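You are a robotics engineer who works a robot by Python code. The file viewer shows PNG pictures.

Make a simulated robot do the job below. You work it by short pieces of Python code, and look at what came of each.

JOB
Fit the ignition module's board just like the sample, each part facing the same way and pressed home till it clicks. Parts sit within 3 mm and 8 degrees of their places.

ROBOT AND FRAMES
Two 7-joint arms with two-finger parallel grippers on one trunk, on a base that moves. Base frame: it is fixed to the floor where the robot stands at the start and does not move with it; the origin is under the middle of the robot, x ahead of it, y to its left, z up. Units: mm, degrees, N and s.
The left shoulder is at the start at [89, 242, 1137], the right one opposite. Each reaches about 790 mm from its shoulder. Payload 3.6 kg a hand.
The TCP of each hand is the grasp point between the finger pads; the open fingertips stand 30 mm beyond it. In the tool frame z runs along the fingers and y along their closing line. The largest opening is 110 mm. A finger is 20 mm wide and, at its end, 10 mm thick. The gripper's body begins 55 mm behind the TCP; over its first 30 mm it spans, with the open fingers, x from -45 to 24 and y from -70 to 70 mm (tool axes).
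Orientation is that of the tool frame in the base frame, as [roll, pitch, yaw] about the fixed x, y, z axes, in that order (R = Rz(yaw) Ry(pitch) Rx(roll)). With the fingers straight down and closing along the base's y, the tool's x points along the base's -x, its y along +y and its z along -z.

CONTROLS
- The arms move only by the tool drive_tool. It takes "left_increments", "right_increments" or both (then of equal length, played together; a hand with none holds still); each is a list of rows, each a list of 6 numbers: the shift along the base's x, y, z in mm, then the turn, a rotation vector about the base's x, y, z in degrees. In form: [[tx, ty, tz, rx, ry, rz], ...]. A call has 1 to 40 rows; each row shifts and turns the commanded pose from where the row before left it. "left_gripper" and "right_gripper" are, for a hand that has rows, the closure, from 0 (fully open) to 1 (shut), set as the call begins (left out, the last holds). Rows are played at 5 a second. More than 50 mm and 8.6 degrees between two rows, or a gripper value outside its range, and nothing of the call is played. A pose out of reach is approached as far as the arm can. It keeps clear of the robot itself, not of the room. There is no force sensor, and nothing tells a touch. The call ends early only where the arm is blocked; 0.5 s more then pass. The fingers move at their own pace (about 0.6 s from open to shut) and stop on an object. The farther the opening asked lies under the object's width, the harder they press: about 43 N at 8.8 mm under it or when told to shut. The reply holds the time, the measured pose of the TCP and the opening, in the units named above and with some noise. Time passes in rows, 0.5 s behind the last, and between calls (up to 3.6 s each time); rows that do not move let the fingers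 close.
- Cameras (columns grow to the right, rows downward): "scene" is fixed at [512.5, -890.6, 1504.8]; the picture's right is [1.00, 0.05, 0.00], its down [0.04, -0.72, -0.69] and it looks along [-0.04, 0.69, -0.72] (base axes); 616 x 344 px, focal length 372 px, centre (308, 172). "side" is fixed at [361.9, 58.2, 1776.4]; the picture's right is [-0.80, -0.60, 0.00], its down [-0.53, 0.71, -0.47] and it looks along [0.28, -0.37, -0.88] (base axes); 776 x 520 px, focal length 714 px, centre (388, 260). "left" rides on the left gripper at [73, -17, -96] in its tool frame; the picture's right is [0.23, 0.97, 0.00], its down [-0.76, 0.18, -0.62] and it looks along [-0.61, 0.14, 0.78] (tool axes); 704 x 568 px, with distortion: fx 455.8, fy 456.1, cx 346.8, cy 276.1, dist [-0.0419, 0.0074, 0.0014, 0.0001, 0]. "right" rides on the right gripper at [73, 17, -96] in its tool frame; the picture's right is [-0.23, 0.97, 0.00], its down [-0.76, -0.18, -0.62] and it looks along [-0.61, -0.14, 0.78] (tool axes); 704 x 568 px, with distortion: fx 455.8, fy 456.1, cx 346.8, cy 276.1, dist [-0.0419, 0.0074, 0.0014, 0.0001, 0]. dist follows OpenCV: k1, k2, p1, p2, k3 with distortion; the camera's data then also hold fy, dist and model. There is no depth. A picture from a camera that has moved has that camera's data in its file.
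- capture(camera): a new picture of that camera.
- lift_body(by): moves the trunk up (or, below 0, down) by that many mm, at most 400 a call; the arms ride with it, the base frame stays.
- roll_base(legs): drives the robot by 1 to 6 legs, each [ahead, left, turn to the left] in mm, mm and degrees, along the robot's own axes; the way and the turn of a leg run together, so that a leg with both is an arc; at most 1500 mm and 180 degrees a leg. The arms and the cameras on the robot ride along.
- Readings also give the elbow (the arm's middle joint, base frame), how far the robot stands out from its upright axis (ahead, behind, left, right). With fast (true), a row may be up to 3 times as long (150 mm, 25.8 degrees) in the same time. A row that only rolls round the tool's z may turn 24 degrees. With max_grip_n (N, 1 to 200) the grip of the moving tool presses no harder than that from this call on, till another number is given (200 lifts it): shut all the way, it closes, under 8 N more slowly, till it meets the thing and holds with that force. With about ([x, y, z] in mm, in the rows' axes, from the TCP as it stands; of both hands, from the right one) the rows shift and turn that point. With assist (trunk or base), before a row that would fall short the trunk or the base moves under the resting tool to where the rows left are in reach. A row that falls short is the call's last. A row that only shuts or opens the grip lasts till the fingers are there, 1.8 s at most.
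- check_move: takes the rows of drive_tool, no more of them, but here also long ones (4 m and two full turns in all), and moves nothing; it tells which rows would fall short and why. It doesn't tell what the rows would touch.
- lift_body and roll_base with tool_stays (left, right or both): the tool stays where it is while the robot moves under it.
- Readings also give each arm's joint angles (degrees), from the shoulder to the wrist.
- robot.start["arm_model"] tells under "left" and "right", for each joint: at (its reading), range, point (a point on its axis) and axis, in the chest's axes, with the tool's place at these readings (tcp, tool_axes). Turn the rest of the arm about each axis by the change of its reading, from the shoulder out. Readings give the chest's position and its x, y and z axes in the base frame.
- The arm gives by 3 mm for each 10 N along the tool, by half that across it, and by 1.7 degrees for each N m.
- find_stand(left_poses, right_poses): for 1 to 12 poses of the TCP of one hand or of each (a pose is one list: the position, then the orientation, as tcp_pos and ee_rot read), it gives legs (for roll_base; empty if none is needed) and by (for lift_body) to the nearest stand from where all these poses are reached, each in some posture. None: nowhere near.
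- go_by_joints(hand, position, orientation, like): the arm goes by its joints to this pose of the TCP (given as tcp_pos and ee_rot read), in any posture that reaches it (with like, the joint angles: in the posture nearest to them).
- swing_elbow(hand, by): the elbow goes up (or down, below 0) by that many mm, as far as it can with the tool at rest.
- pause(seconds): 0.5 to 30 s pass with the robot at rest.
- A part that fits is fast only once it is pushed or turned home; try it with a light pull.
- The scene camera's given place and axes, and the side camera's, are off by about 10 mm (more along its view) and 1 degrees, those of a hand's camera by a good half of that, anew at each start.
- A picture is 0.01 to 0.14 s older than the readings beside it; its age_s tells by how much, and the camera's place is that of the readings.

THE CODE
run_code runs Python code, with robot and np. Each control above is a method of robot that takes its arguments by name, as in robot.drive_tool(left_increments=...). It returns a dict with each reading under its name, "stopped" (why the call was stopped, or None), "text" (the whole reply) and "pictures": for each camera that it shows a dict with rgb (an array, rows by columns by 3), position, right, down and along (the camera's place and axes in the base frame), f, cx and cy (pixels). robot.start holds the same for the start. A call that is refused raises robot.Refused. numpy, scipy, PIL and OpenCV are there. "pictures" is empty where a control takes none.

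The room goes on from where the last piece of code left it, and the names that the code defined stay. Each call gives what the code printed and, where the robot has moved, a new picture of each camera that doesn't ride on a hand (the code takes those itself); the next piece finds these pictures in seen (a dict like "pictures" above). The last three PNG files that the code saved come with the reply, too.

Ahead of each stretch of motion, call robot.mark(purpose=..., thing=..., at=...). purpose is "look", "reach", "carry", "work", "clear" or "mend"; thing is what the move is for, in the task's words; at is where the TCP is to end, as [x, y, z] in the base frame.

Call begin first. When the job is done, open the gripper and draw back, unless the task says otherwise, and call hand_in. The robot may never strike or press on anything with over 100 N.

Request:
begin()

```text
The code runs in /workdir/runs/start0.
t: 0.0
left_tcp_pos: [343.4, -61.2, 1052.2]
left_ee_rot: [-179.9, 0.0, -180.0]
left_finger_gap: 110.0
left_joint angles: [127.3, 2.5, -93.2, 105.9, -94.9, 97.6, -109.0]
left_elbow: [368.2, 226.1, 1274.8]
right_tcp_pos: [309.8, -478.4, 1150.3]
right_ee_rot: [-179.9, -0.1, -180.0]
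right_finger_gap: 110.0
right_joint angles: [36.7, 135.8, -20.9, 112.7, 163.9, -102.7, 34.1]
right_elbow: [22.4, -466.2, 1347.6]
trunk travel left (down, up): [-254.0, 509.0]
robot x, y, heading: [0.5, 2.9, -0.1]
stands out: [439.0, 270.0, 300.0, 549.0]
chest position: [69.4, -0.8, 1141.0]
chest axes: [[0.9814, 0.0, -0.1921], [0.0, 1.0, 0.0002], [0.1921, -0.0002, 0.9814]]
at 0 s; pictures: scene, side
```

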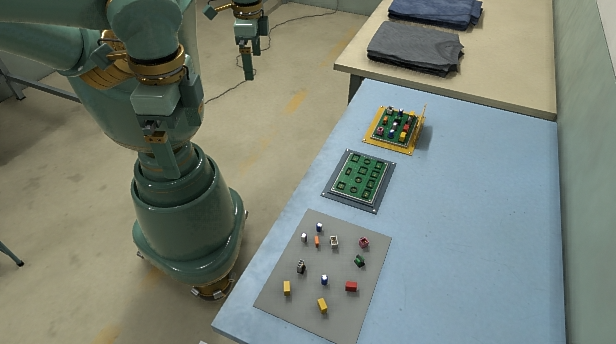

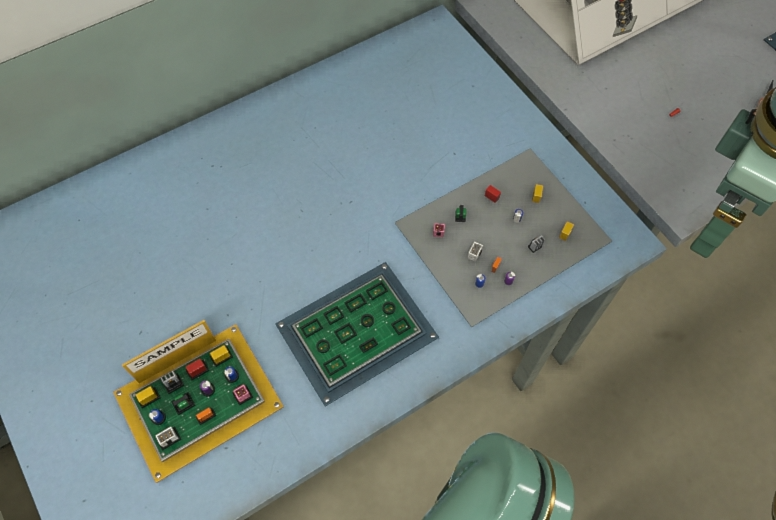

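```python
from PIL import Image
import cv2, json
print(robot.start.keys())
for k,v in robot.start.items():
    if k not in('pictures','text'): print(k,v)
P=robot.start['pictures']
for k,v in P.items():
    print(k,{a:b for a,b in v.items() if a!='rgb'})
def crop(img,x0,y0,x1,y1,s,name):
    c=cv2.resize(img[y0:y1,x0:x1],None,fx=s,fy=s,interpolation=cv2.INTER_CUBIC)
    Image.fromarray(c).save(name)
crop(P['side']['rgb'],100,240,450,490,4,'a.png')
L=robot.capture(camera='left'); R=robot.capture(camera='right')
print(L.keys()); print(L['text'])
for k,v in L['pictures'].items():
    print(k,{a:b for a,b in v.items() if a!='rgb'})
Image.fromarray(L['pictures']['left']['rgb']).save('l.png')
Image.fromarray(R['pictures']['right']['rgb']).save('r.png')
```

```text
dict_keys(['stopped', 'text', 't', 'left_tcp_pos', 'left_ee_rot', 'left_finger_gap', 'left_joint angles', 'left_elbow', 'right_tcp_pos', 'right_ee_rot', 'right_finger_gap', 'right_joint angles', 'right_elbow', 'trunk travel left (down, up)', 'robot x, y, heading', 'stands out', 'chest position', 'chest axes', 'pictures', 'arm_model'])
stopped None
t 0.0
left_tcp_pos [343.4, -61.2, 1052.2]
left_ee_rot [-179.9, 0.0, -180.0]
left_finger_gap 110.0
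left_joint angles [127.3, 2.5, -93.2, 105.9, -94.9, 97.6, -109.0]
left_elbow [368.2, 226.1, 1274.8]
right_tcp_pos [309.8, -478.4, 1150.3]
right_ee_rot [-179.9, -0.1, -180.0]
right_finger_gap 110.0
right_joint angles [36.7, 135.8, -20.9, 112.7, 163.9, -102.7, 34.1]
right_elbow [22.4, -466.2, 1347.6]
trunk travel left (down, up) [-254.0, 509.0]
robot x, y, heading [0.5, 2.9, -0.1]
stands out [439.0, 270.0, 300.0, 549.0]
chest position [69.4, -0.8, 1141.0]
chest axes [[0.9814, 0.0, -0.1921], [0.0, 1.0, 0.0002], [0.1921, -0.0002, 0.9814]]
arm_model {'left': {'at': [127.29, 2.5, -93.22, 105.88, -94.85, 97.61, -109.02], 'range': [[-66.0, 170.0], [-23.0, 147.0], [-147.0, 147.0], [2.0, 144.0], [-164.0, 164.0], [-164.0, 164.0], [-172.0, 172.0]], 'point': [[19.5, 173.9, 0.2], [19.5, 242.0, 0.1], [93.8, 246.1, 56.8], [269.4, 226.5, 188.5], [278.3, 130.2, 188.5], [248.6, -60.0, 152.7], [259.2, -60.0, 98.7]], 'axis': [[0.0, -1.0, 0.0002], [-0.6062, 0.0002, 0.7953], [-0.7946, -0.0437, -0.6056], [0.6033, 0.0559, -0.7956], [0.1514, 0.9714, 0.183], [0.7072, 0.2825, 0.6481], [-0.1923, 0.0003, 0.9813]], 'slides': [False, False, False, False, False, False, False], 'tcp': [285.1, -60.1, -33.8], 'tool_axes': [[-0.9813, -0.0003, -0.1923], [-0.0002, 1.0, -0.0004], [0.1923, -0.0003, -0.9813]]}, 'right': {'at': [36.65, 135.78, -20.87, 112.73, 163.86, -102.74, 34.05], 'range': [[-66.0, 170.0], [-23.0, 147.0], [-147.0, 147.0], [2.0, 144.0], [-164.0, 164.0], [-164.0, 164.0], [-172.0, 172.0]], 'point': [[19.4, -173.4, 0.2], [19.4, -241.5, 0.2], [-20.6, -306.7, 54.1], [-88.0, -466.4, 190.1], [2.2, -484.9, 219.6], [196.8, -478.3, 241.0], [207.4, -478.4, 187.0]], 'axis': [[0.0, -1.0, 0.0002], [-0.802, -0.0001, -0.5973], [-0.4281, -0.6972, 0.575], [-0.1035, 0.6699, 0.7352], [0.9935, 0.034, 0.1089], [0.5715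, -0.7187, -0.3961], [0.1929, -0.0018, -0.9812]], 'slides': [False, False, False, False, False, False, False], 'tcp': [233.4, -478.6, 54.5], 'tool_axes': [[-0.9812, 0.0008, -0.1929], [0.0011, 1.0, -0.0016], [0.1929, -0.0018, -0.9812]]}}
scene {'position': array([ 512.5, -890.6, 1504.8]), 'right': array([0.9985, 0.0541, 0.    ]), 'down': array([ 0.0391, -0.7207, -0.6922]), 'along': array([-0.0375,  0.6912, -0.7217]), 'f': 371.8, 'cx': 308.0, 'cy': 172.0, 'age_s': 0.024}
right {'position': array([ 237.3, -463.3, 1245.8]), 'right': array([ 2.283e-01,  9.736e-01, -3.000e-04]), 'down': array([ 0.7612, -0.1783,  0.6235]), 'along': array([ 0.607 , -0.1425, -0.7818]), 'f': 455.8, 'cx': 346.8, 'cy': 276.1, 'fy': 456.1, 'dist': array([-0.0419,  0.0074,  0.0014,  0.0001,  0.    ]), 'model': 'radial', 'age_s': 0.021}
left {'position': array([ 271.4,  -78.1, 1147.6]), 'right': array([-0.2279,  0.9737, -0.0018]), 'down': array([0.7614, 0.1793, 0.6229]), 'along': array([ 0.6069,  0.1406, -0.7823]), 'f': 455.8, 'cx': 346.8, 'cy': 276.1, 'fy': 456.1, 'dist': array([-0.0419,  0.0074,  0.0014,  0.0001,  0.    ]), 'model': 'radial', 'age_s': 0.027}
side {'position': array([ 361.9,   58.2, 1776.4]), 'right': array([-0.8021, -0.5972,  0.    ]), 'down': array([-0.5285,  0.7098, -0.4657]), 'along': array([ 0.2781, -0.3736, -0.8849]), 'f': 714.3, 'cx': 388.0, 'cy': 260.0, 'age_s': 0.043}
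dict_keys(['stopped', 'text', 'taken', 'pictures'])
taken
left {'position': array([ 271.4,  -78.1, 1147.6]), 'right': array([-0.2279,  0.9737, -0.0018]), 'down': array([0.7614, 0.1793, 0.6229]), 'along': array([ 0.6069,  0.1406, -0.7823]), 'f': 455.8, 'cx': 346.8, 'cy': 276.1, 'fy': 456.1, 'dist': array([-0.0419,  0.0074,  0.0014,  0.0001,  0.    ]), 'model': 'radial', 'age_s': 0.027}
at 0 s; pictures: a.png, l.png, r.png
```

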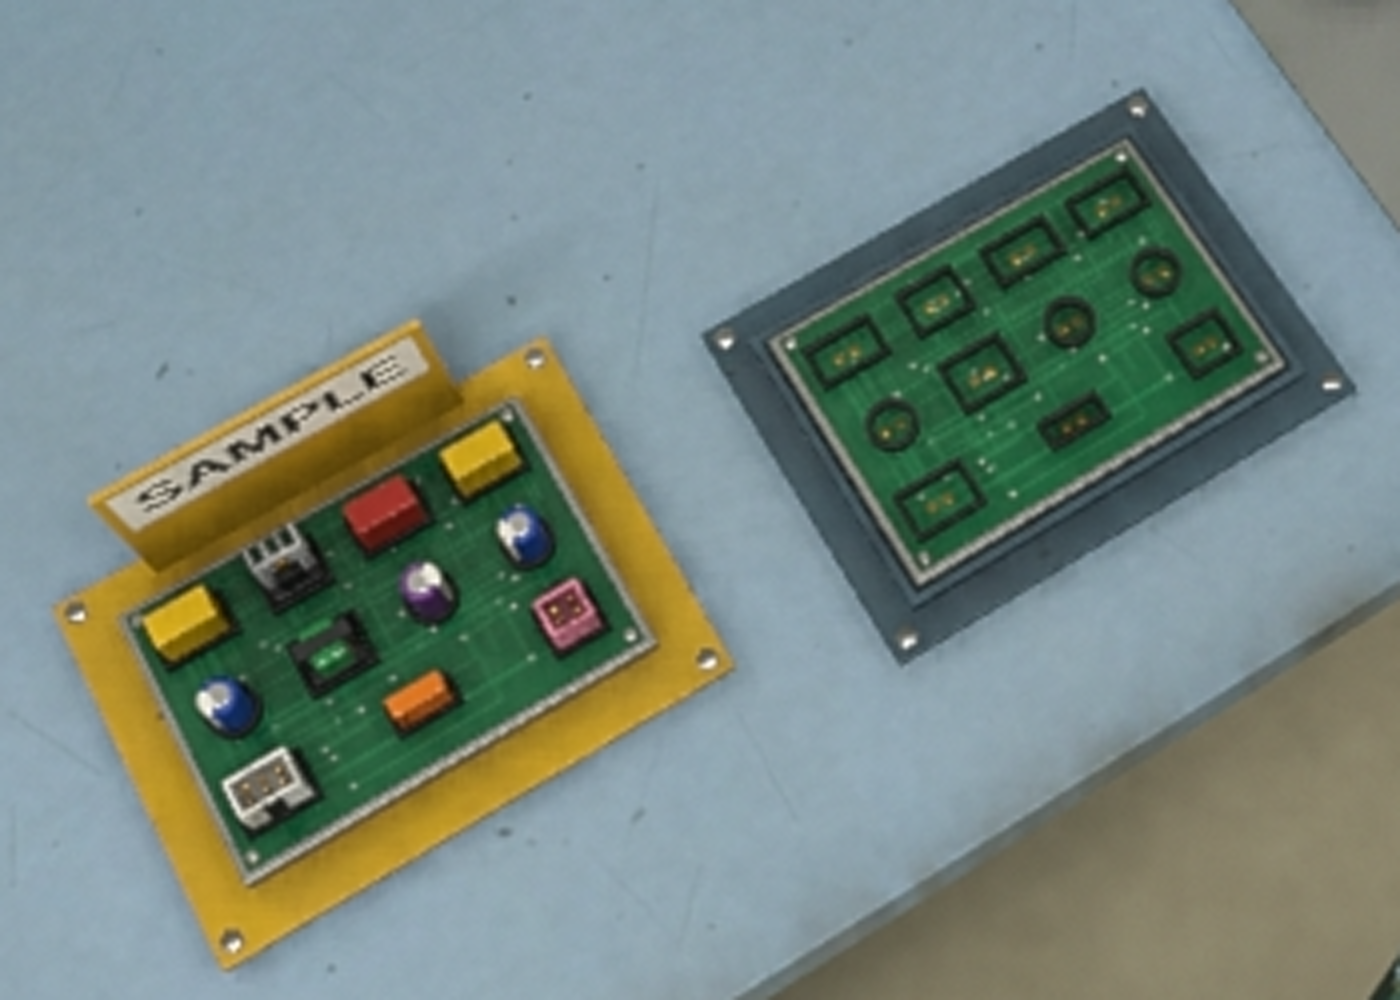

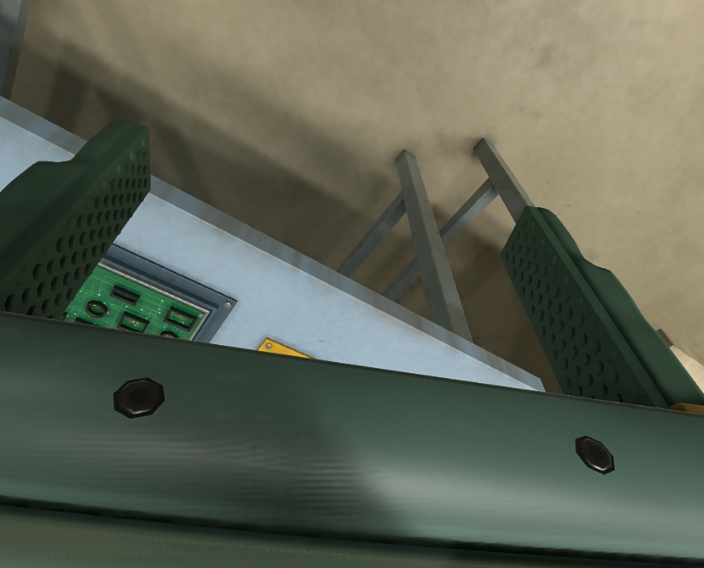

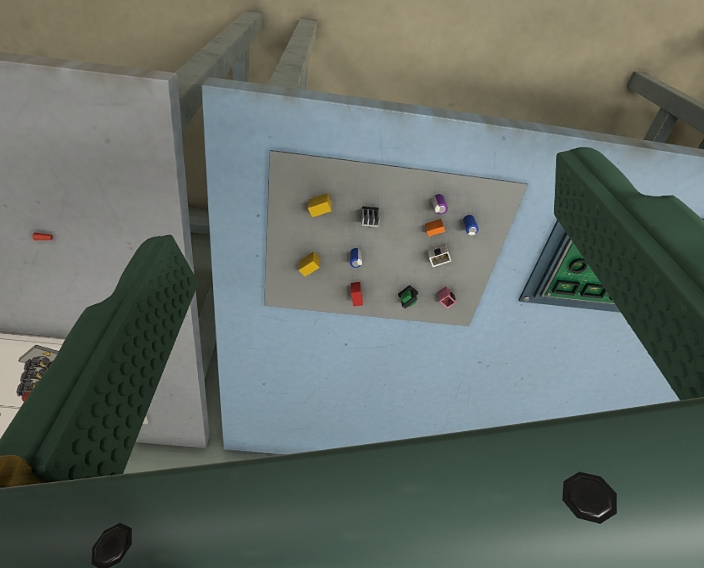

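```python
def cap(cam,n=1):
    ims=[];p=None
    for i in range(n):
        p=robot.capture(camera=cam)['pictures'][cam]; ims.append(p['rgb'].astype(np.float32))
    p=dict(p); p['rgb']=np.clip(np.mean(ims,0)+.5,0,255).astype(np.uint8); p['sd']=float(np.std(ims,0).mean())
    return p
S0=cap('side',10); C0=cap('scene',10); R0=cap('right',10); L0=cap('left',10)
print(S0['sd'],C0['sd'],R0['sd'])
def crop(img,x0,y0,x1,y1,s,name,grid=0):
    c=cv2.resize(img[y0:y1,x0:x1],None,fx=s,fy=s,interpolation=cv2.INTER_LANCZOS4)
    if grid:
        c=c.copy()
        for x in range((x0//grid+1)*grid,x1,grid):
            X=int((x-x0+.5)*s); cv2.line(c,(X,0),(X,8),(255,255,0),1); cv2.putText(c,str(x),(X-12,20),0,.4,(255,255,0),1)
        for y in range((y0//grid+1)*grid,y1,grid):
            Y=int((y-y0+.5)*s); cv2.line(c,(0,Y),(8,Y),(255,255,0),1); cv2.putText(c,str(y),(10,Y+4),0,.4,(255,255,0),1)
    Image.fromarray(c).save(name)
crop(S0['rgb'],110,320,290,485,7,'a.png',10)
crop(S0['rgb'],390,145,620,330,6,'b.png',10)
crop(R0['rgb'],280,180,500,320,6,'c.png',10)
```

```text
0.7061768770217896 0.7276188731193542 6.218043327331543
at 0 s; pictures: a.png, b.png, c.png
```

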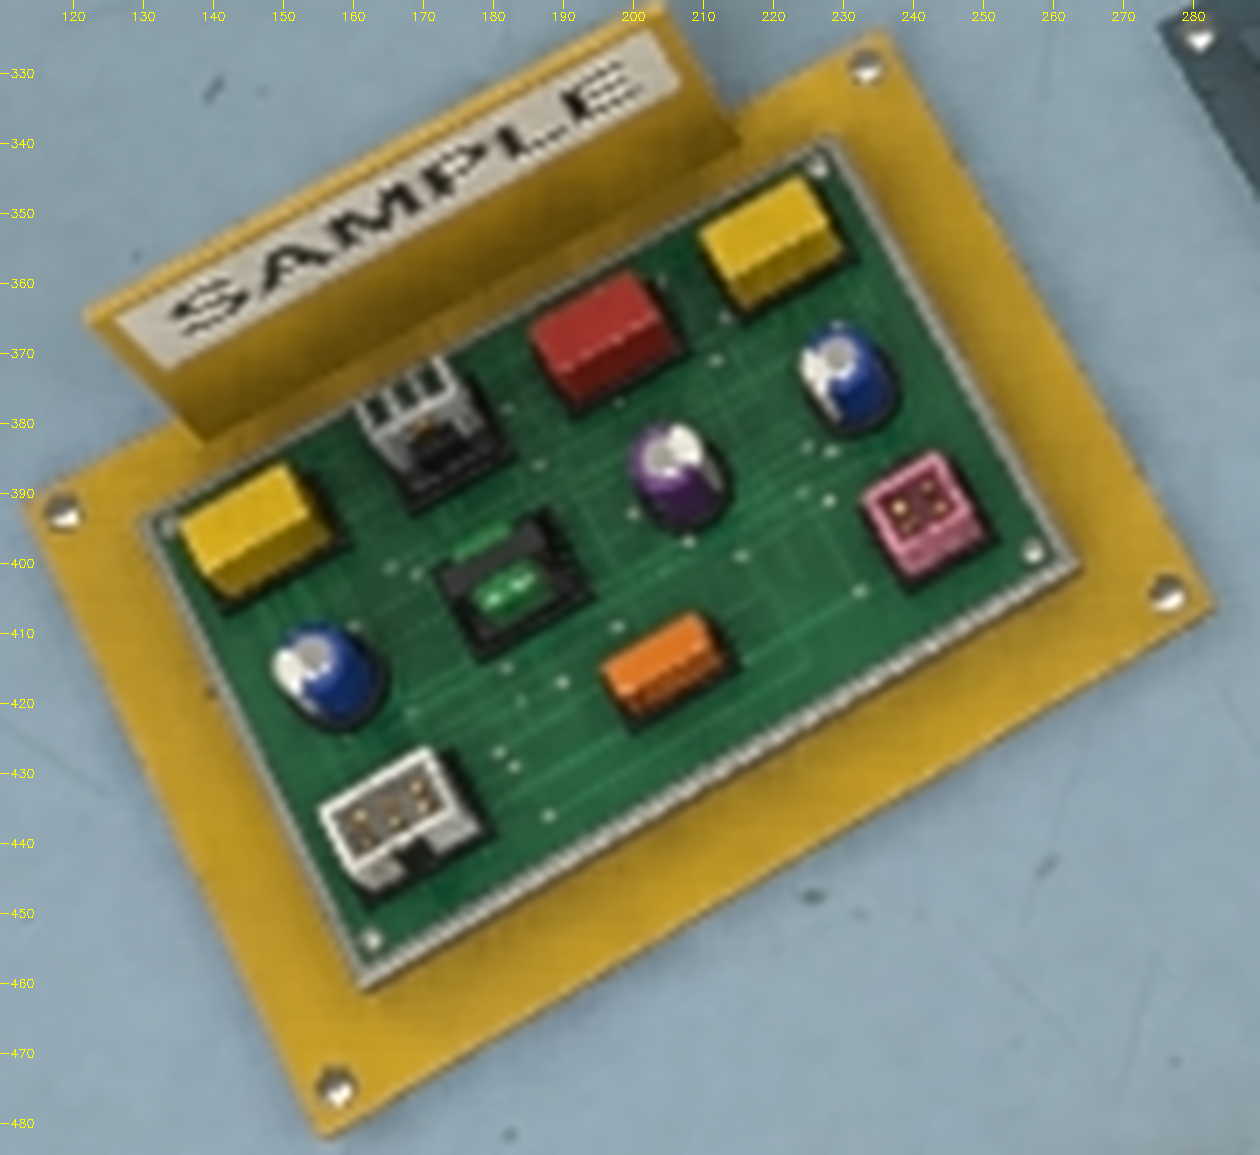

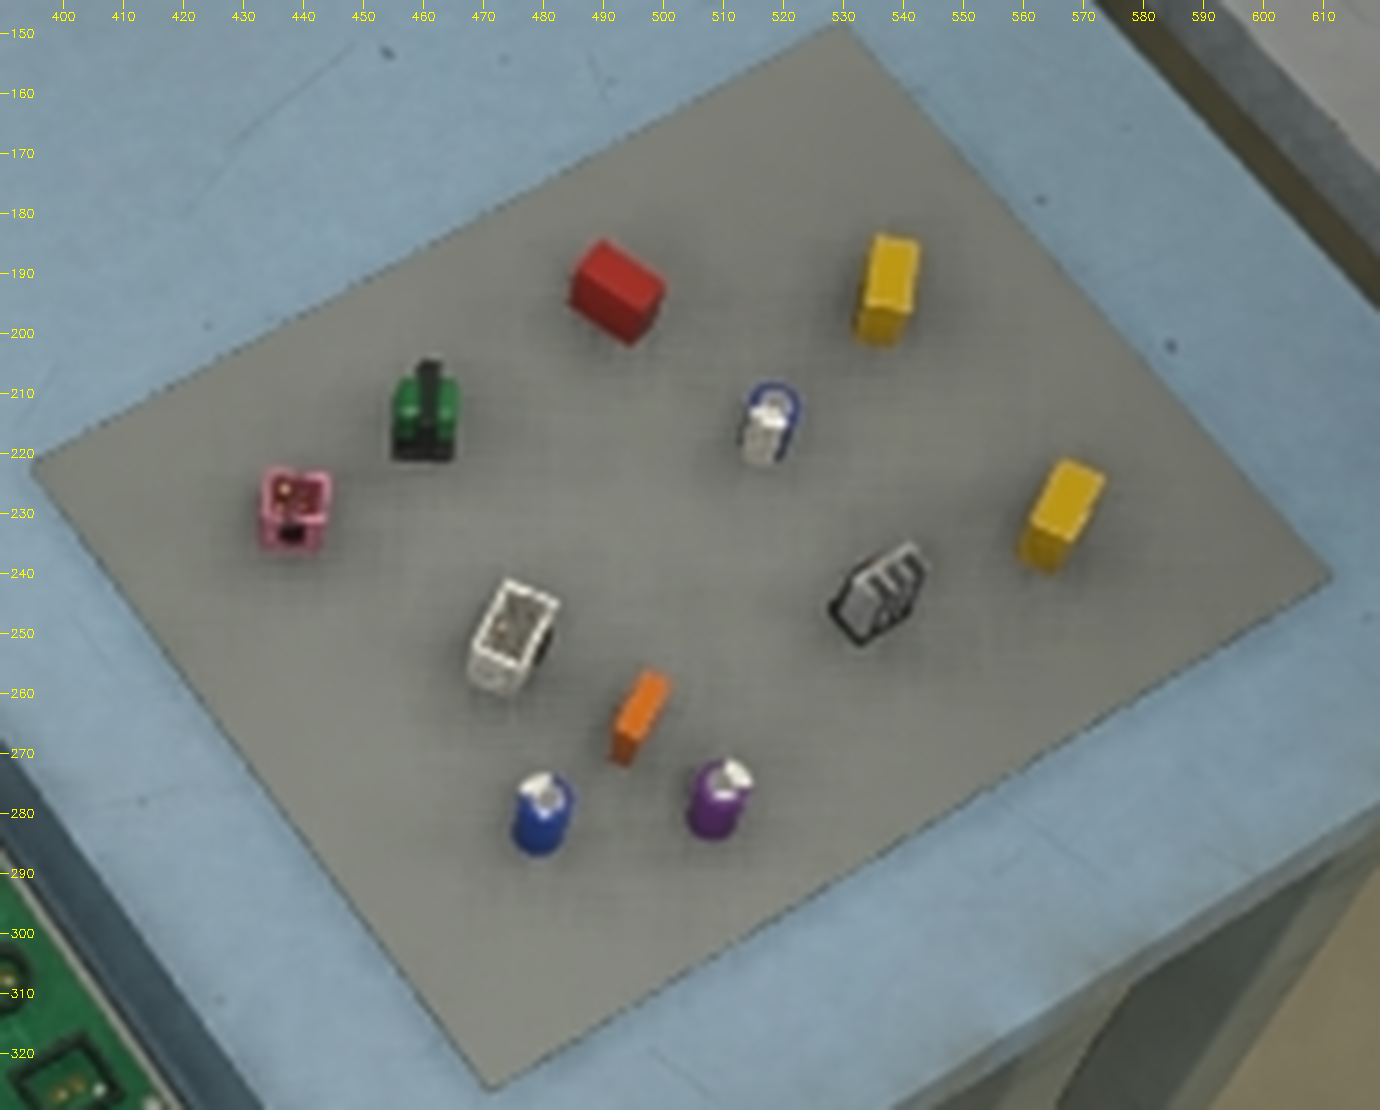

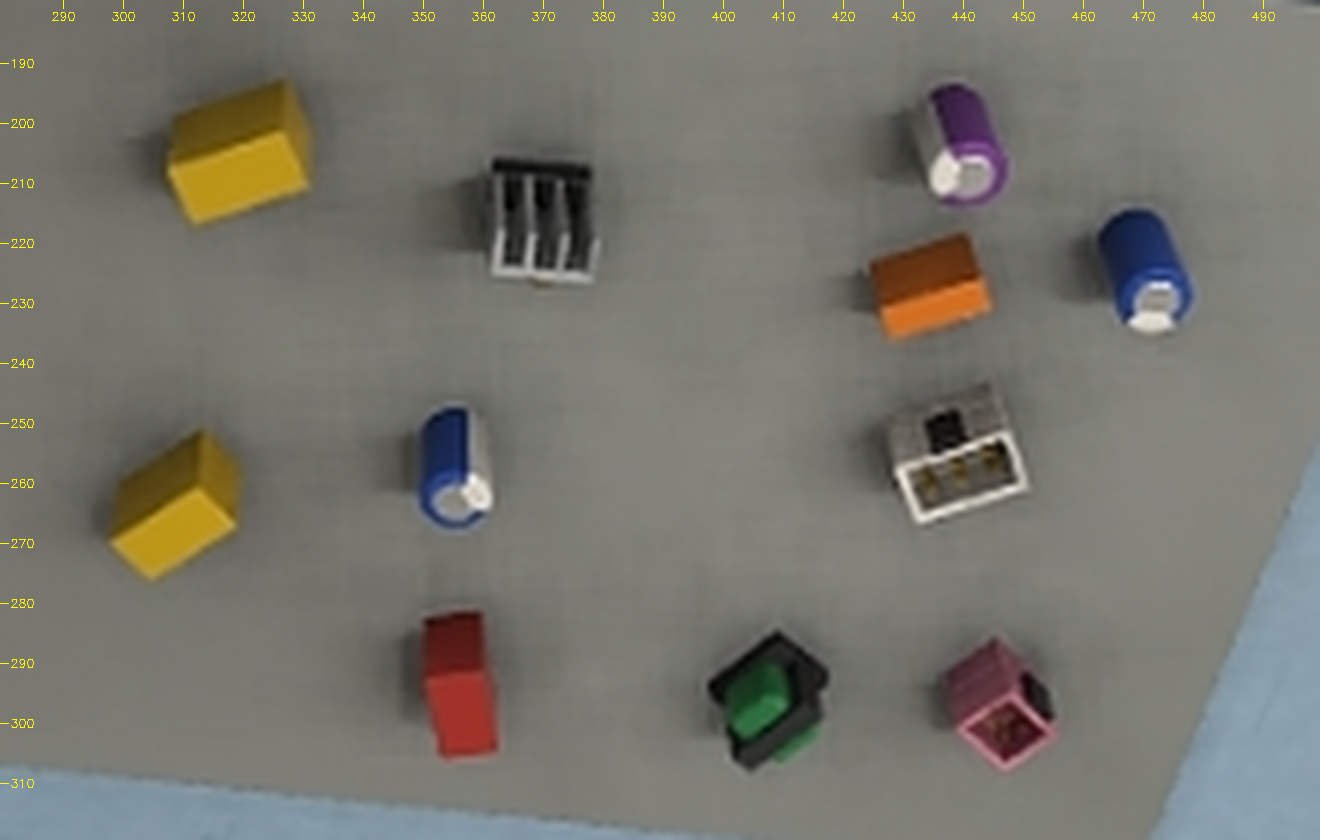

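```python
crop(S0['rgb'],270,255,445,410,7,'a.png',10)
crop(C0['rgb'],310,95,440,220,9,'b.png',10)
crop(C0['rgb'],245,200,400,344,8,'c.png',10)
```

```text
at 0 s; pictures: a.png, b.png, c.png
```

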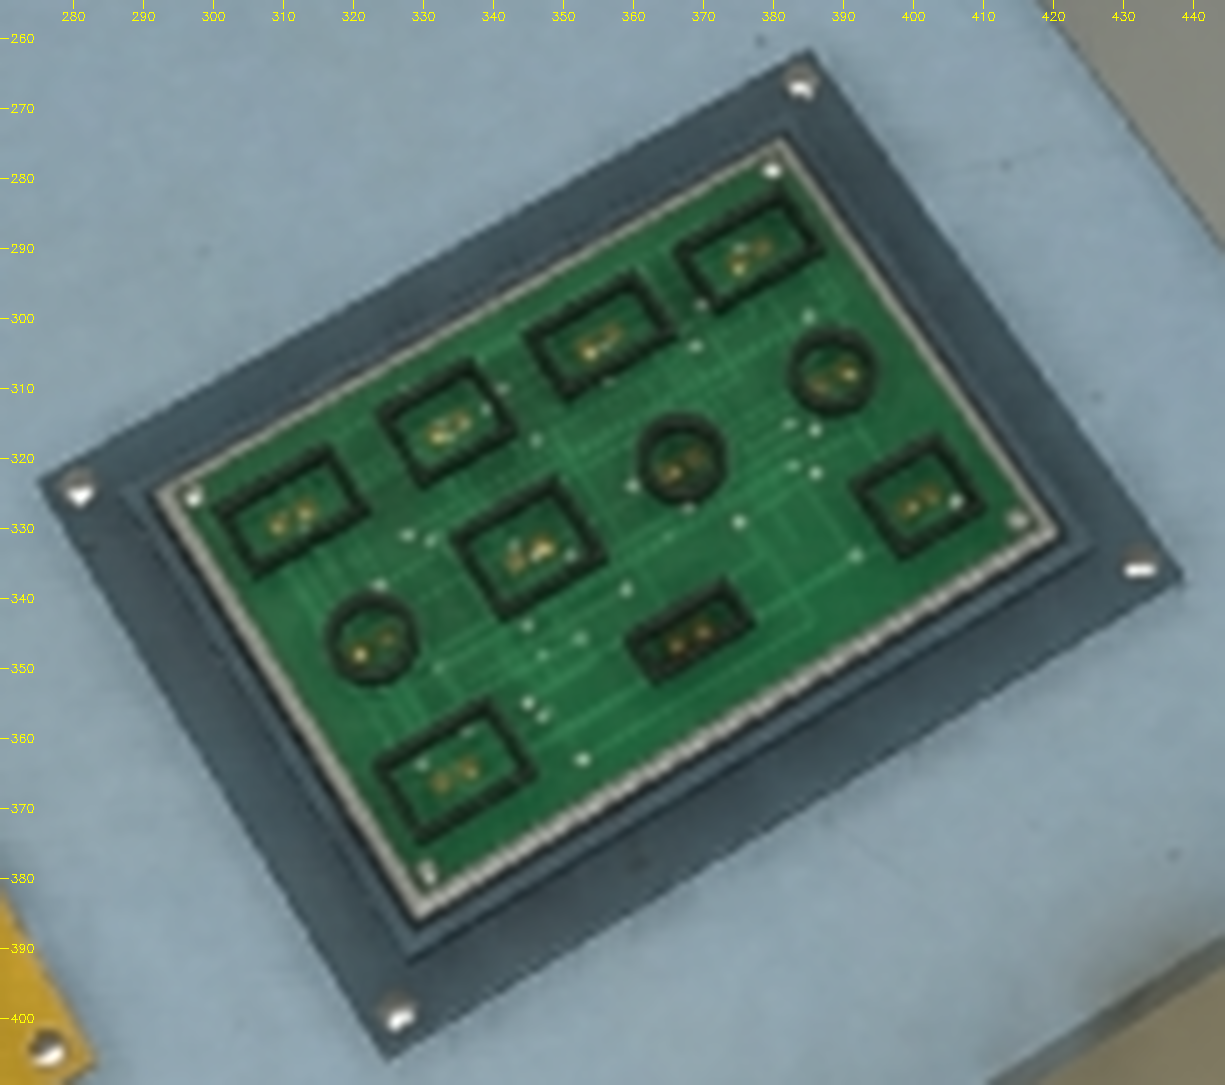

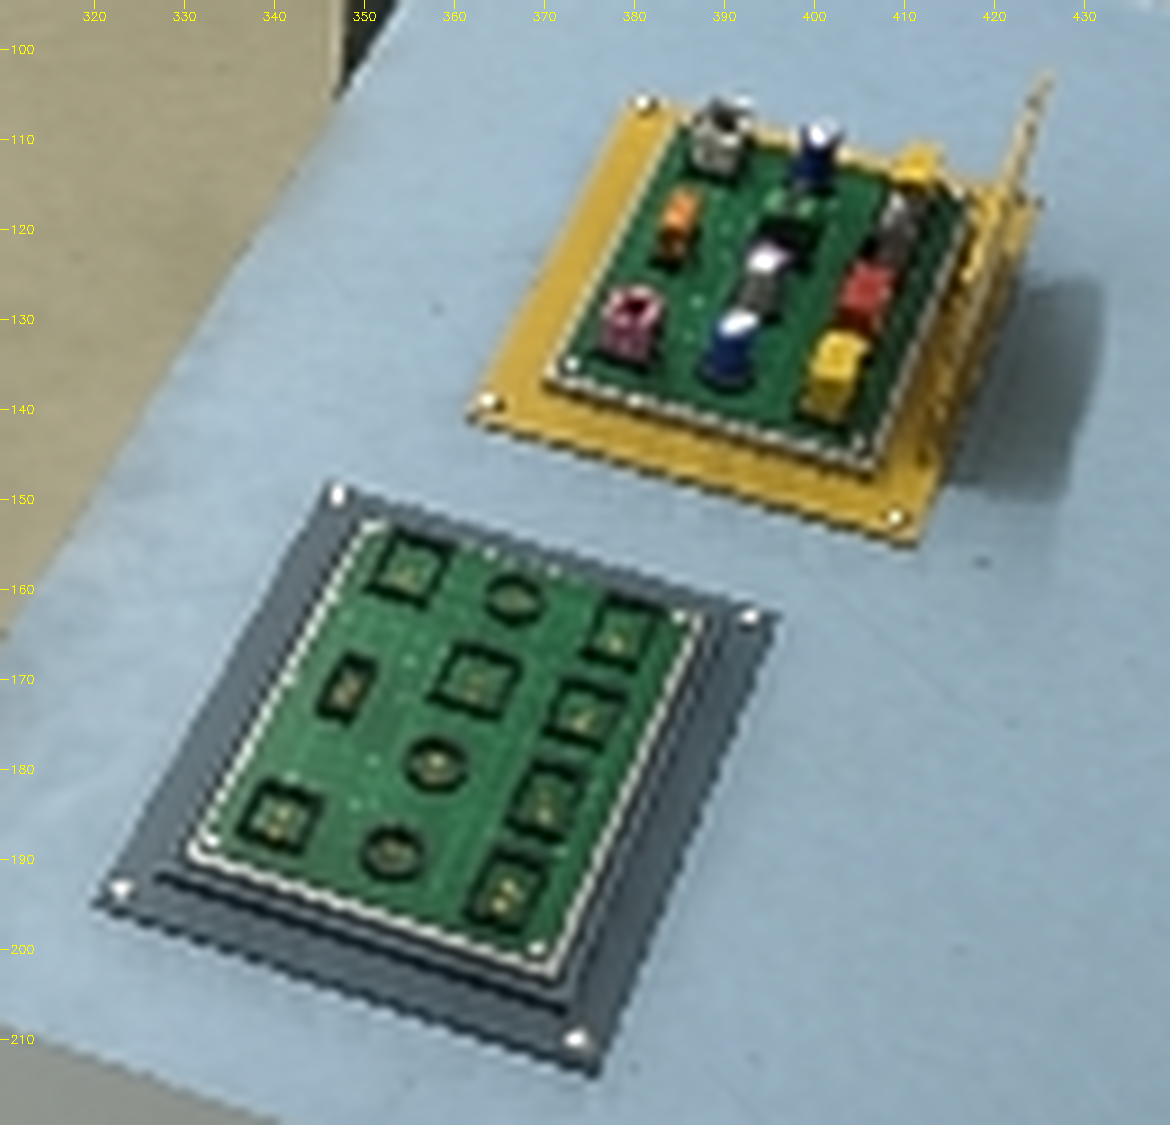

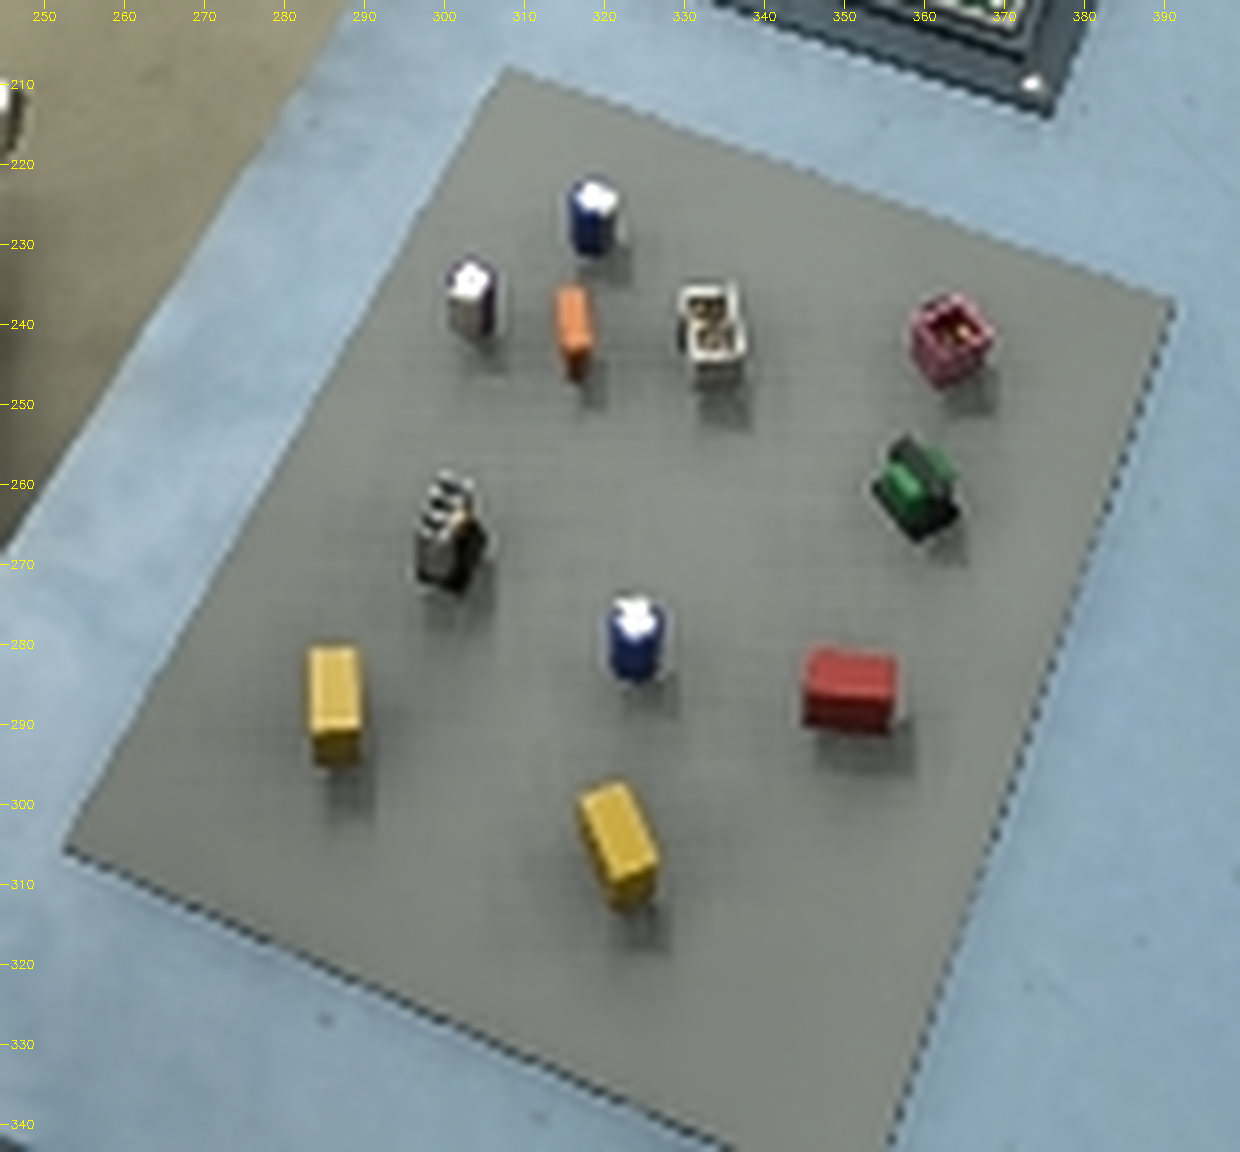

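```python
from scipy.spatial.transform import Rotation as Rot
from scipy.optimize import least_squares
def camR(p): 
    M=np.stack([p['right'],p['down'],p['along']],1); U,_,V=np.linalg.svd(M); return U@V
def Kof(p): return np.array([[p['f'],0,p['cx']],[0,p.get('fy',p['f']),p['cy']],[0,0,1.]])
def proj(p,X):
    X=np.atleast_2d(np.asarray(X,float)); c=(X-p['position'])@camR(p)
    x=c[:,0]/c[:,2]; y=c[:,1]/c[:,2]
    if 'dist' in p:
        k1,k2,p1,p2,k3=p['dist']; r=x*x+y*y; f=1+k1*r+k2*r*r+k3*r**3
        x,y=x*f+2*p1*x*y+p2*(r+2*x*x), y*f+p1*(r+2*y*y)+2*p2*x*y
    return np.stack([p['f']*x+p['cx'],p.get('fy',p['f'])*y+p['cy']],1)
def ray(p,uv):
    uv=np.atleast_2d(np.asarray(uv,float))
    n=cv2.undistortPoints(uv[:,None,:],Kof(p),np.array(p.get('dist',np.zeros(5))))[:,0]
    d=np.c_[n,np.ones(len(n))]@camR(p).T
    return d/np.linalg.norm(d,axis=1,keepdims=True)
def onz(p,uv,z):
    d=ray(p,uv); t=(z-p['position'][2])/d[:,2]; return p['position']+d*t[:,None]
def tri(obs):
    A=np.zeros((3,3));b=np.zeros(3)
    for p,uv in obs:
        d=ray(p,uv)[0]; M=np.eye(3)-np.outer(d,d); A+=M;b+=M@p['position']
    X=np.linalg.solve(A,b); return X,[np.round(proj(p,X)[0]-uv,1) for p,uv in obs]
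np.set_printoptions(precision=2,suppress=True,linewidth=160)
def px(X,Y,x0,y0,s): return np.array([x0+(X+.5)/s-.5,y0+(Y+.5)/s-.5])
sm=lambda X,Y:px(X,Y,390,145,6); cm=lambda X,Y:px(X,Y,245,200,8)
sb=lambda X,Y:px(X,Y,270,255,7); cb=lambda X,Y:px(X,Y,310,95,9); ss=lambda X,Y:px(X,Y,110,320,7)
print('mat')
print(tri([(S0,sm(490,1090)),(C0,cm(508,65)),(R0,np.array([527,183.]))]))
print(tri([(S0,sm(30,465)),(C0,cm(1176,300)),(R0,np.array([470,325.]))]))
print(tri([(S0,sm(1333,575)),(C0,cm(63,850)),(R0,np.array([269,150.]))]))
print('jig screws')
for a,b in [((800,85),(576,1040)),((1140,567),(121,888)),((398,1016),(338,495)),((80,490),(751,616))]:
    print(tri([(S0,sb(*a)),(C0,cb(*b))]))
print('board screws')
for a,b in [((772,170),(538,948)),((1017,519),(210,842)),((193,497),(680,617))]:
    print(tri([(S0,sb(*a)),(C0,cb(*b))]))
print('sample screws')
for a,b in [((867,68),(896,518)),((1167,594),(488,402)),((337,1087),(644,103))]:
    print(tri([(S0,ss(*a)),(C0,cb(*b))]))
crop(R0['rgb'],440,160,640,340,6,'a.png',10)
crop(L0['rgb'],50,230,330,370,5,'b.png',10)
crop(R0['rgb'],240,130,440,330,6,'c.png',10)
```

```text
mat
(array([ 493.47, -334.15,  810.19]), [array([5.3, 3.9]), array([ 4.6, -2.5]), array([-5.7, -1.1])])
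(array([ 685.34, -407.08,  813.43]), [array([5.2, 4.2]), array([ 5.8, -3.5]), array([-4.6, -2.4])])
(array([ 398.84, -584.58,  810.67]), [array([5.2, 2.8]), array([ 5.3, -1.3]), array([-2.9, -0. ])])
jig screws
(array([ 650.5 , -336.9 ,  809.66]), [array([7.1, 4.7]), array([ 5.4, -1.1])])
(array([ 528.66, -290.77,  808.22]), [array([7.1, 4. ]), array([ 4.7, -0.7])])
(array([ 591.78, -124.99,  805.74]), [array([7.5, 4.8]), array([ 4.4, -0.9])])
(array([ 714.03, -171.71,  807.44]), [array([7.4, 5.4]), array([ 5. , -1.3])])
board screws
(array([ 640.62, -313.48,  818.49]), [array([7.1, 4.6]), array([ 5.2, -1.1])])
(array([ 552.86, -280.71,  817.71]), [array([7.3, 4.2]), array([ 4.9, -0.8])])
(array([ 690.9 , -182.49,  816.32]), [array([7.6, 5.4]), array([ 5. , -1.3])])
sample screws
(array([ 763.96, -124.68,  806.68]), [array([7.8, 5.9]), array([ 5.1, -1.5])])
(array([641.52, -78.1 , 806.14]), [array([8.3, 5.6]), array([ 4.8, -1.2])])
(array([704.82,  87.69, 804.55]), [array([8.9, 6.2]), array([ 4.5, -1.4])])
at 0 s; pictures: a.png, b.png, c.png
```

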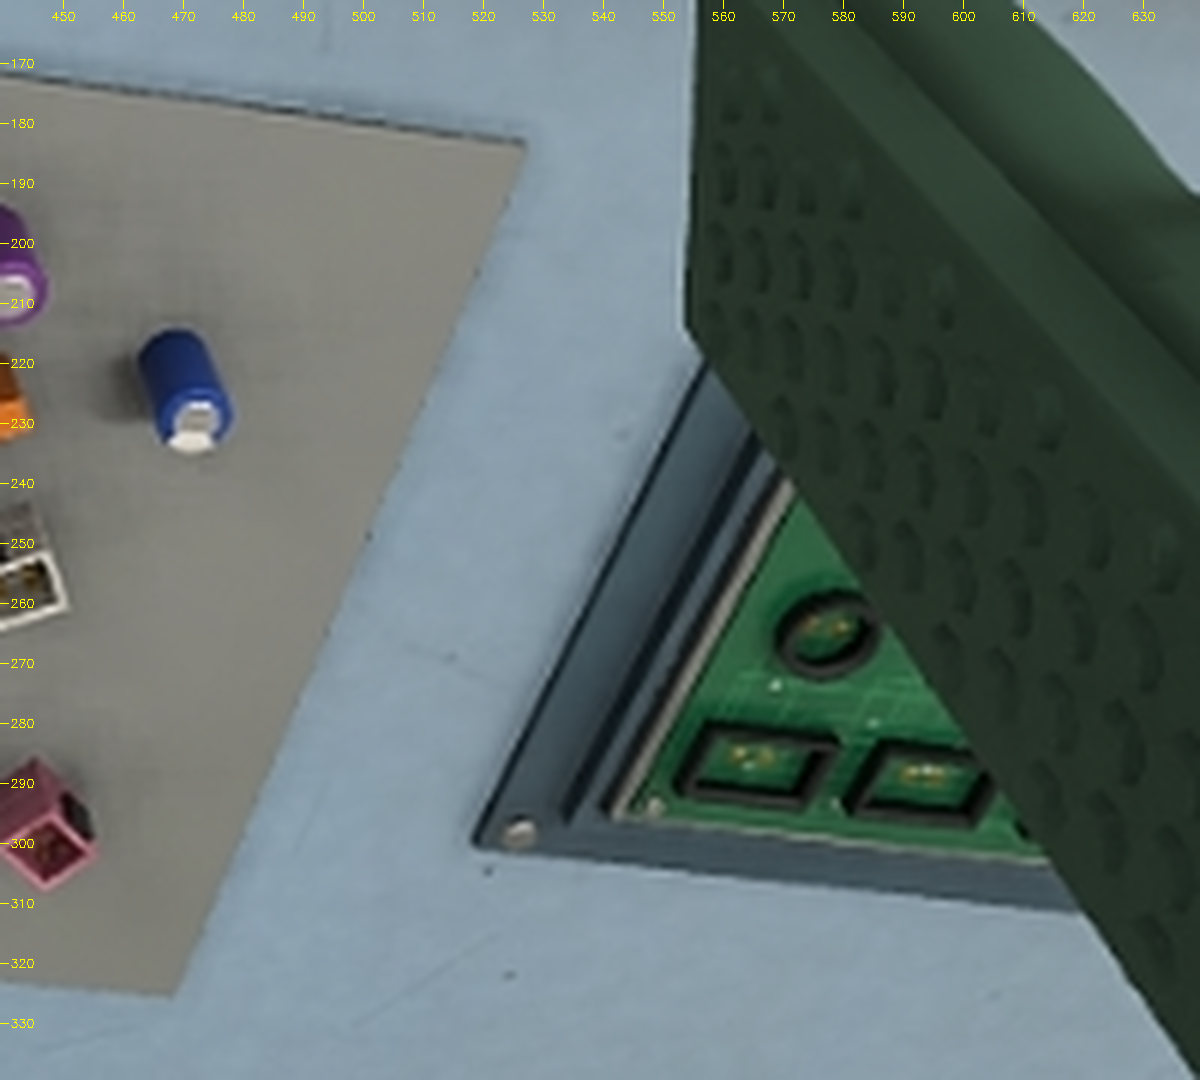

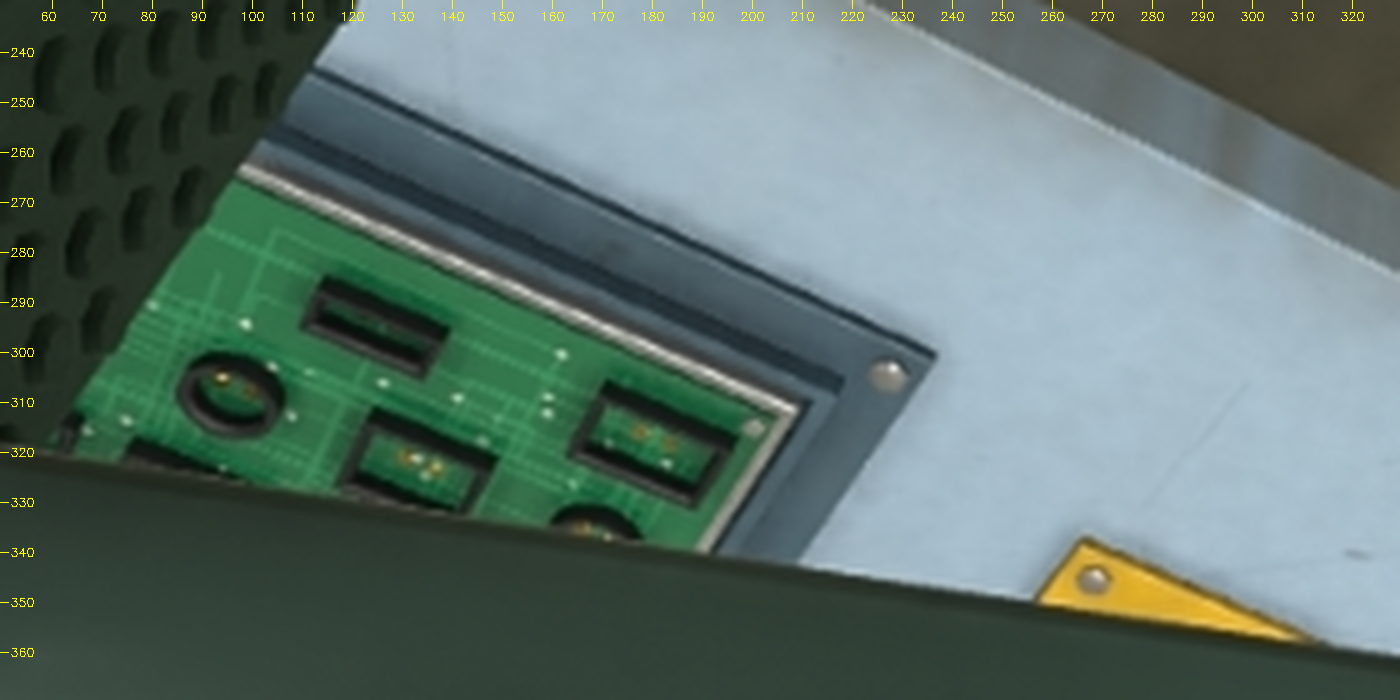

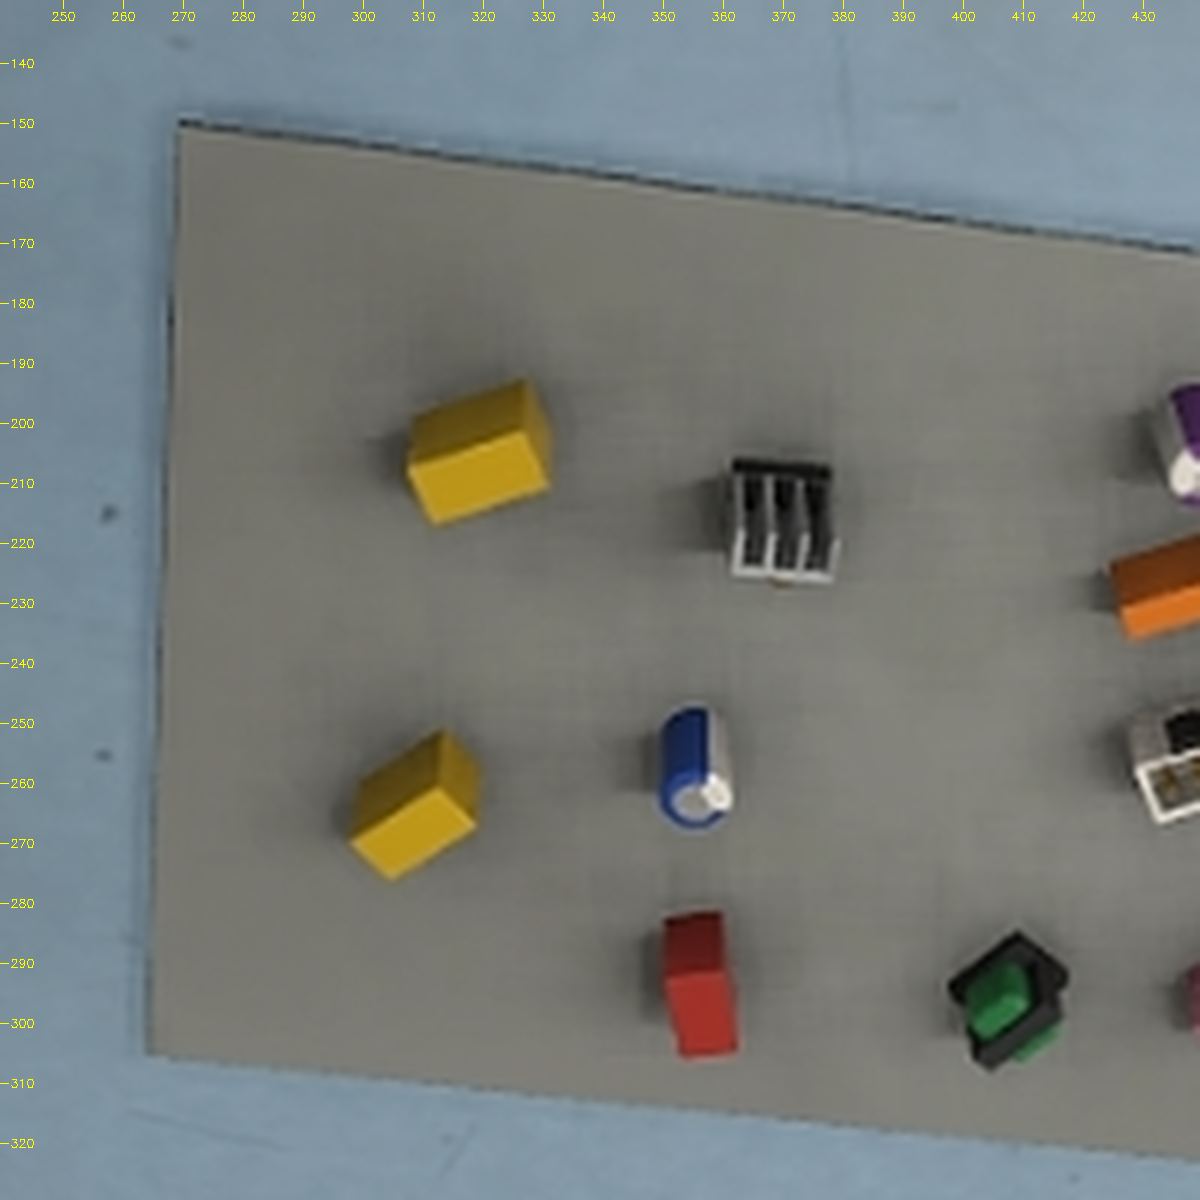

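```python
ra=lambda X,Y:px(X,Y,440,160,6); lb=lambda X,Y:px(X,Y,50,230,5); rc=lambda X,Y:px(X,Y,240,130,6)
PIC={'S0':S0,'C0':C0,'R0':R0,'L0':L0}
OBS=[]
def add(name,grp,**kw):
    for k,uv in kw.items(): OBS.append((name,grp,k,np.array(uv,float)))
add('m_nl','mat',S0=sm(490,1090),C0=cm(508,65),R0=ra(526,147))
add('m_fl','mat',S0=sm(30,465),C0=cm(1176,300),R0=ra(174,996))
add('m_nr','mat',S0=sm(1333,575),C0=cm(63,850),R0=rc(178,126))
add('m_fr','mat',S0=sm(840,22),R0=rc(147,1055))
add('j_fr','jig',S0=sb(800,83),C0=cb(576,1040),R0=ra(519,832))
add('j_nr','jig',S0=sb(1140,565),C0=cb(121,888))
add('j_nl','jig',S0=sb(398,1013),C0=cb(338,495),L0=lb(888,375))
add('j_fl','jig',S0=sb(80,488),C0=cb(751,616))
add('b_fr','brd',S0=sb(772,170),C0=cb(538,948),R0=ra(655,806))
add('b_nr','brd',S0=sb(1017,519),C0=cb(210,842))
add('b_fl','brd',S0=sb(193,497),C0=cb(680,617))
add('b_nl','brd',S0=sb(428,872),L0=lb(754,428))
add('s_fr','jig',S0=ss(867,68),C0=cb(896,518))
add('s_nr','jig',S0=ss(1167,594),C0=cb(488,402),L0=lb(1094,580))
add('s_nl','jig',S0=ss(337,1087),C0=cb(644,103))
def pert(p,d):
    q=dict(p); R=camR(p); R2=R@Rot.from_rotvec(np.radians(d[3:6])).as_matrix()
    q['position']=p['position']+R@d[:3]; q['right'],q['down'],q['along']=R2.T; return q
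names=sorted({o[0] for o in OBS}); grp={o[0]:o[1] for o in OBS}; G=['mat','jig','brd']
X0={n:tri([(PIC[o[2]],o[3]) for o in OBS if o[0]==n])[0] for n in names}
cams=list(PIC)
sig={'S0':[10,10,15,1,1,1],'C0':[10,10,15,1,1,1],'R0':[4,4,4,.5,.5,.5],'L0':[4,4,4,.5,.5,.5]}
def unpack(x):
    d={c:x[6*i:6*i+6] for i,c in enumerate(cams)}; z=dict(zip(G,x[24:27]))
    X={n:np.r_[x[27+2*i:29+2*i],z[grp[n]]] for i,n in enumerate(names)}
    return d,z,X
def res(x):
    d,z,X=unpack(x); Q={c:pert(PIC[c],d[c]) for c in cams}
    r=[(proj(Q[k],X[n])[0]-uv)/.4 for n,g,k,uv in OBS]+[d[c]/sig[c] for c in cams]
    return np.concatenate(r)
x0=np.r_[np.zeros(24),810,812,820,np.concatenate([X0[n][:2] for n in names])]
s=least_squares(res,x0); d,z,X=unpack(s.x); print(d,z); print(X); print(np.abs(s.fun[:2*len(OBS)]).max()*.4)
cov=np.linalg.inv(s.jac.T@s.jac); print(np.sqrt(np.diag(cov))[24:31])
Q={c:pert(PIC[c],d[c]) for c in cams}
def ortho(p,c,ang,z,w,h,s):
    # top view: picture up = direction ang(deg), right = ang-90
    a=np.radians(ang); up=np.array([np.cos(a),np.sin(a),0]); rt=np.array([np.sin(a),-np.cos(a),0])
    jj,ii=np.meshgrid(np.arange(int(w*s)),np.arange(int(h*s)))
    Xs=np.array([c[0],c[1],z])+((jj+.5)/s-w/2)[...,None]*rt+(h/2-(ii+.5)/s)[...,None]*up
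    uv=proj(p,Xs.reshape(-1,3)).reshape(ii.shape+(2,)).astype(np.float32)
    return cv2.remap(p['rgb'],uv[...,0],uv[...,1],cv2.INTER_CUBIC)
bc=np.mean([X[n] for n in ['b_fr','b_nr','b_fl','b_nl']],0)
uu=(X['b_fl']-X['b_fr'])+(X['b_nl']-X['b_nr']); bang=np.degrees(np.arctan2(uu[1],uu[0]))-90
print(bc,bang,np.linalg.norm(uu)/2,np.linalg.norm(X['b_fl']-X['b_nl']))
Image.fromarray(ortho(Q['S0'],bc,bang,z['brd']+3,180,130,7)).save('a.png')
mc=np.mean([X[n] for n in names if n[0]=='m'],0); print(mc)
Image.fromarray(ortho(Q['R0'],mc,0,z['mat']+20,320,280,4)).save('b.png')
Image.fromarray(ortho(Q['S0'],mc,0,z['mat']+20,320,280,4)).save('c.png')
```

```text
{'S0': array([ 3.24,  3.16,  1.32, -0.17,  0.39, -0.14]), 'C0': array([ 2.38, -7.29, -9.  ,  0.33,  0.42, -0.01]), 'R0': array([-0.49, -0.36,  2.85,  0.31, -0.16, -0.03]), 'L0': array([ 0.61,  0.21, -1.76, -0.24,  0.06,  0.2 ])} {'mat': np.float64(816.8170588879306), 'jig': np.float64(819.4624193050132), 'brd': np.float64(828.8439234935316)}
{'b_fl': array([ 687.67, -180.48,  828.84]), 'b_fr': array([ 637.95, -310.06,  828.84]), 'b_nl': array([ 600.02, -146.96,  828.84]), 'b_nr': array([ 550.49, -276.81,  828.84]), 'j_fl': array([ 710.86, -170.34,  819.46]), 'j_fr': array([ 648.02, -333.85,  819.46]), 'j_nl': array([ 589.21, -123.5 ,  819.46]), 'j_nr': array([ 526.44, -286.93,  819.46]), 'm_fl': array([ 682.14, -406.62,  816.82]), 'm_fr': array([ 587.76, -654.51,  816.82]), 'm_nl': array([ 490.32, -332.84,  816.82]), 'm_nr': array([ 395.43, -580.76,  816.82]), 's_fr': array([ 760.31, -123.82,  819.46]), 's_nl': array([701.56,  86.04, 819.46]), 's_nr': array([638.89, -77.05, 819.46])}
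0.42876316476315424
[5.97 6.01 5.9  5.96 4.17 5.33 3.87]
[ 619.03 -228.58  828.84] -20.935792670127427 138.8817558099704 93.83880165365497
[ 538.91 -493.68  816.82]
at 0 s; pictures: a.png, b.png, c.png
```

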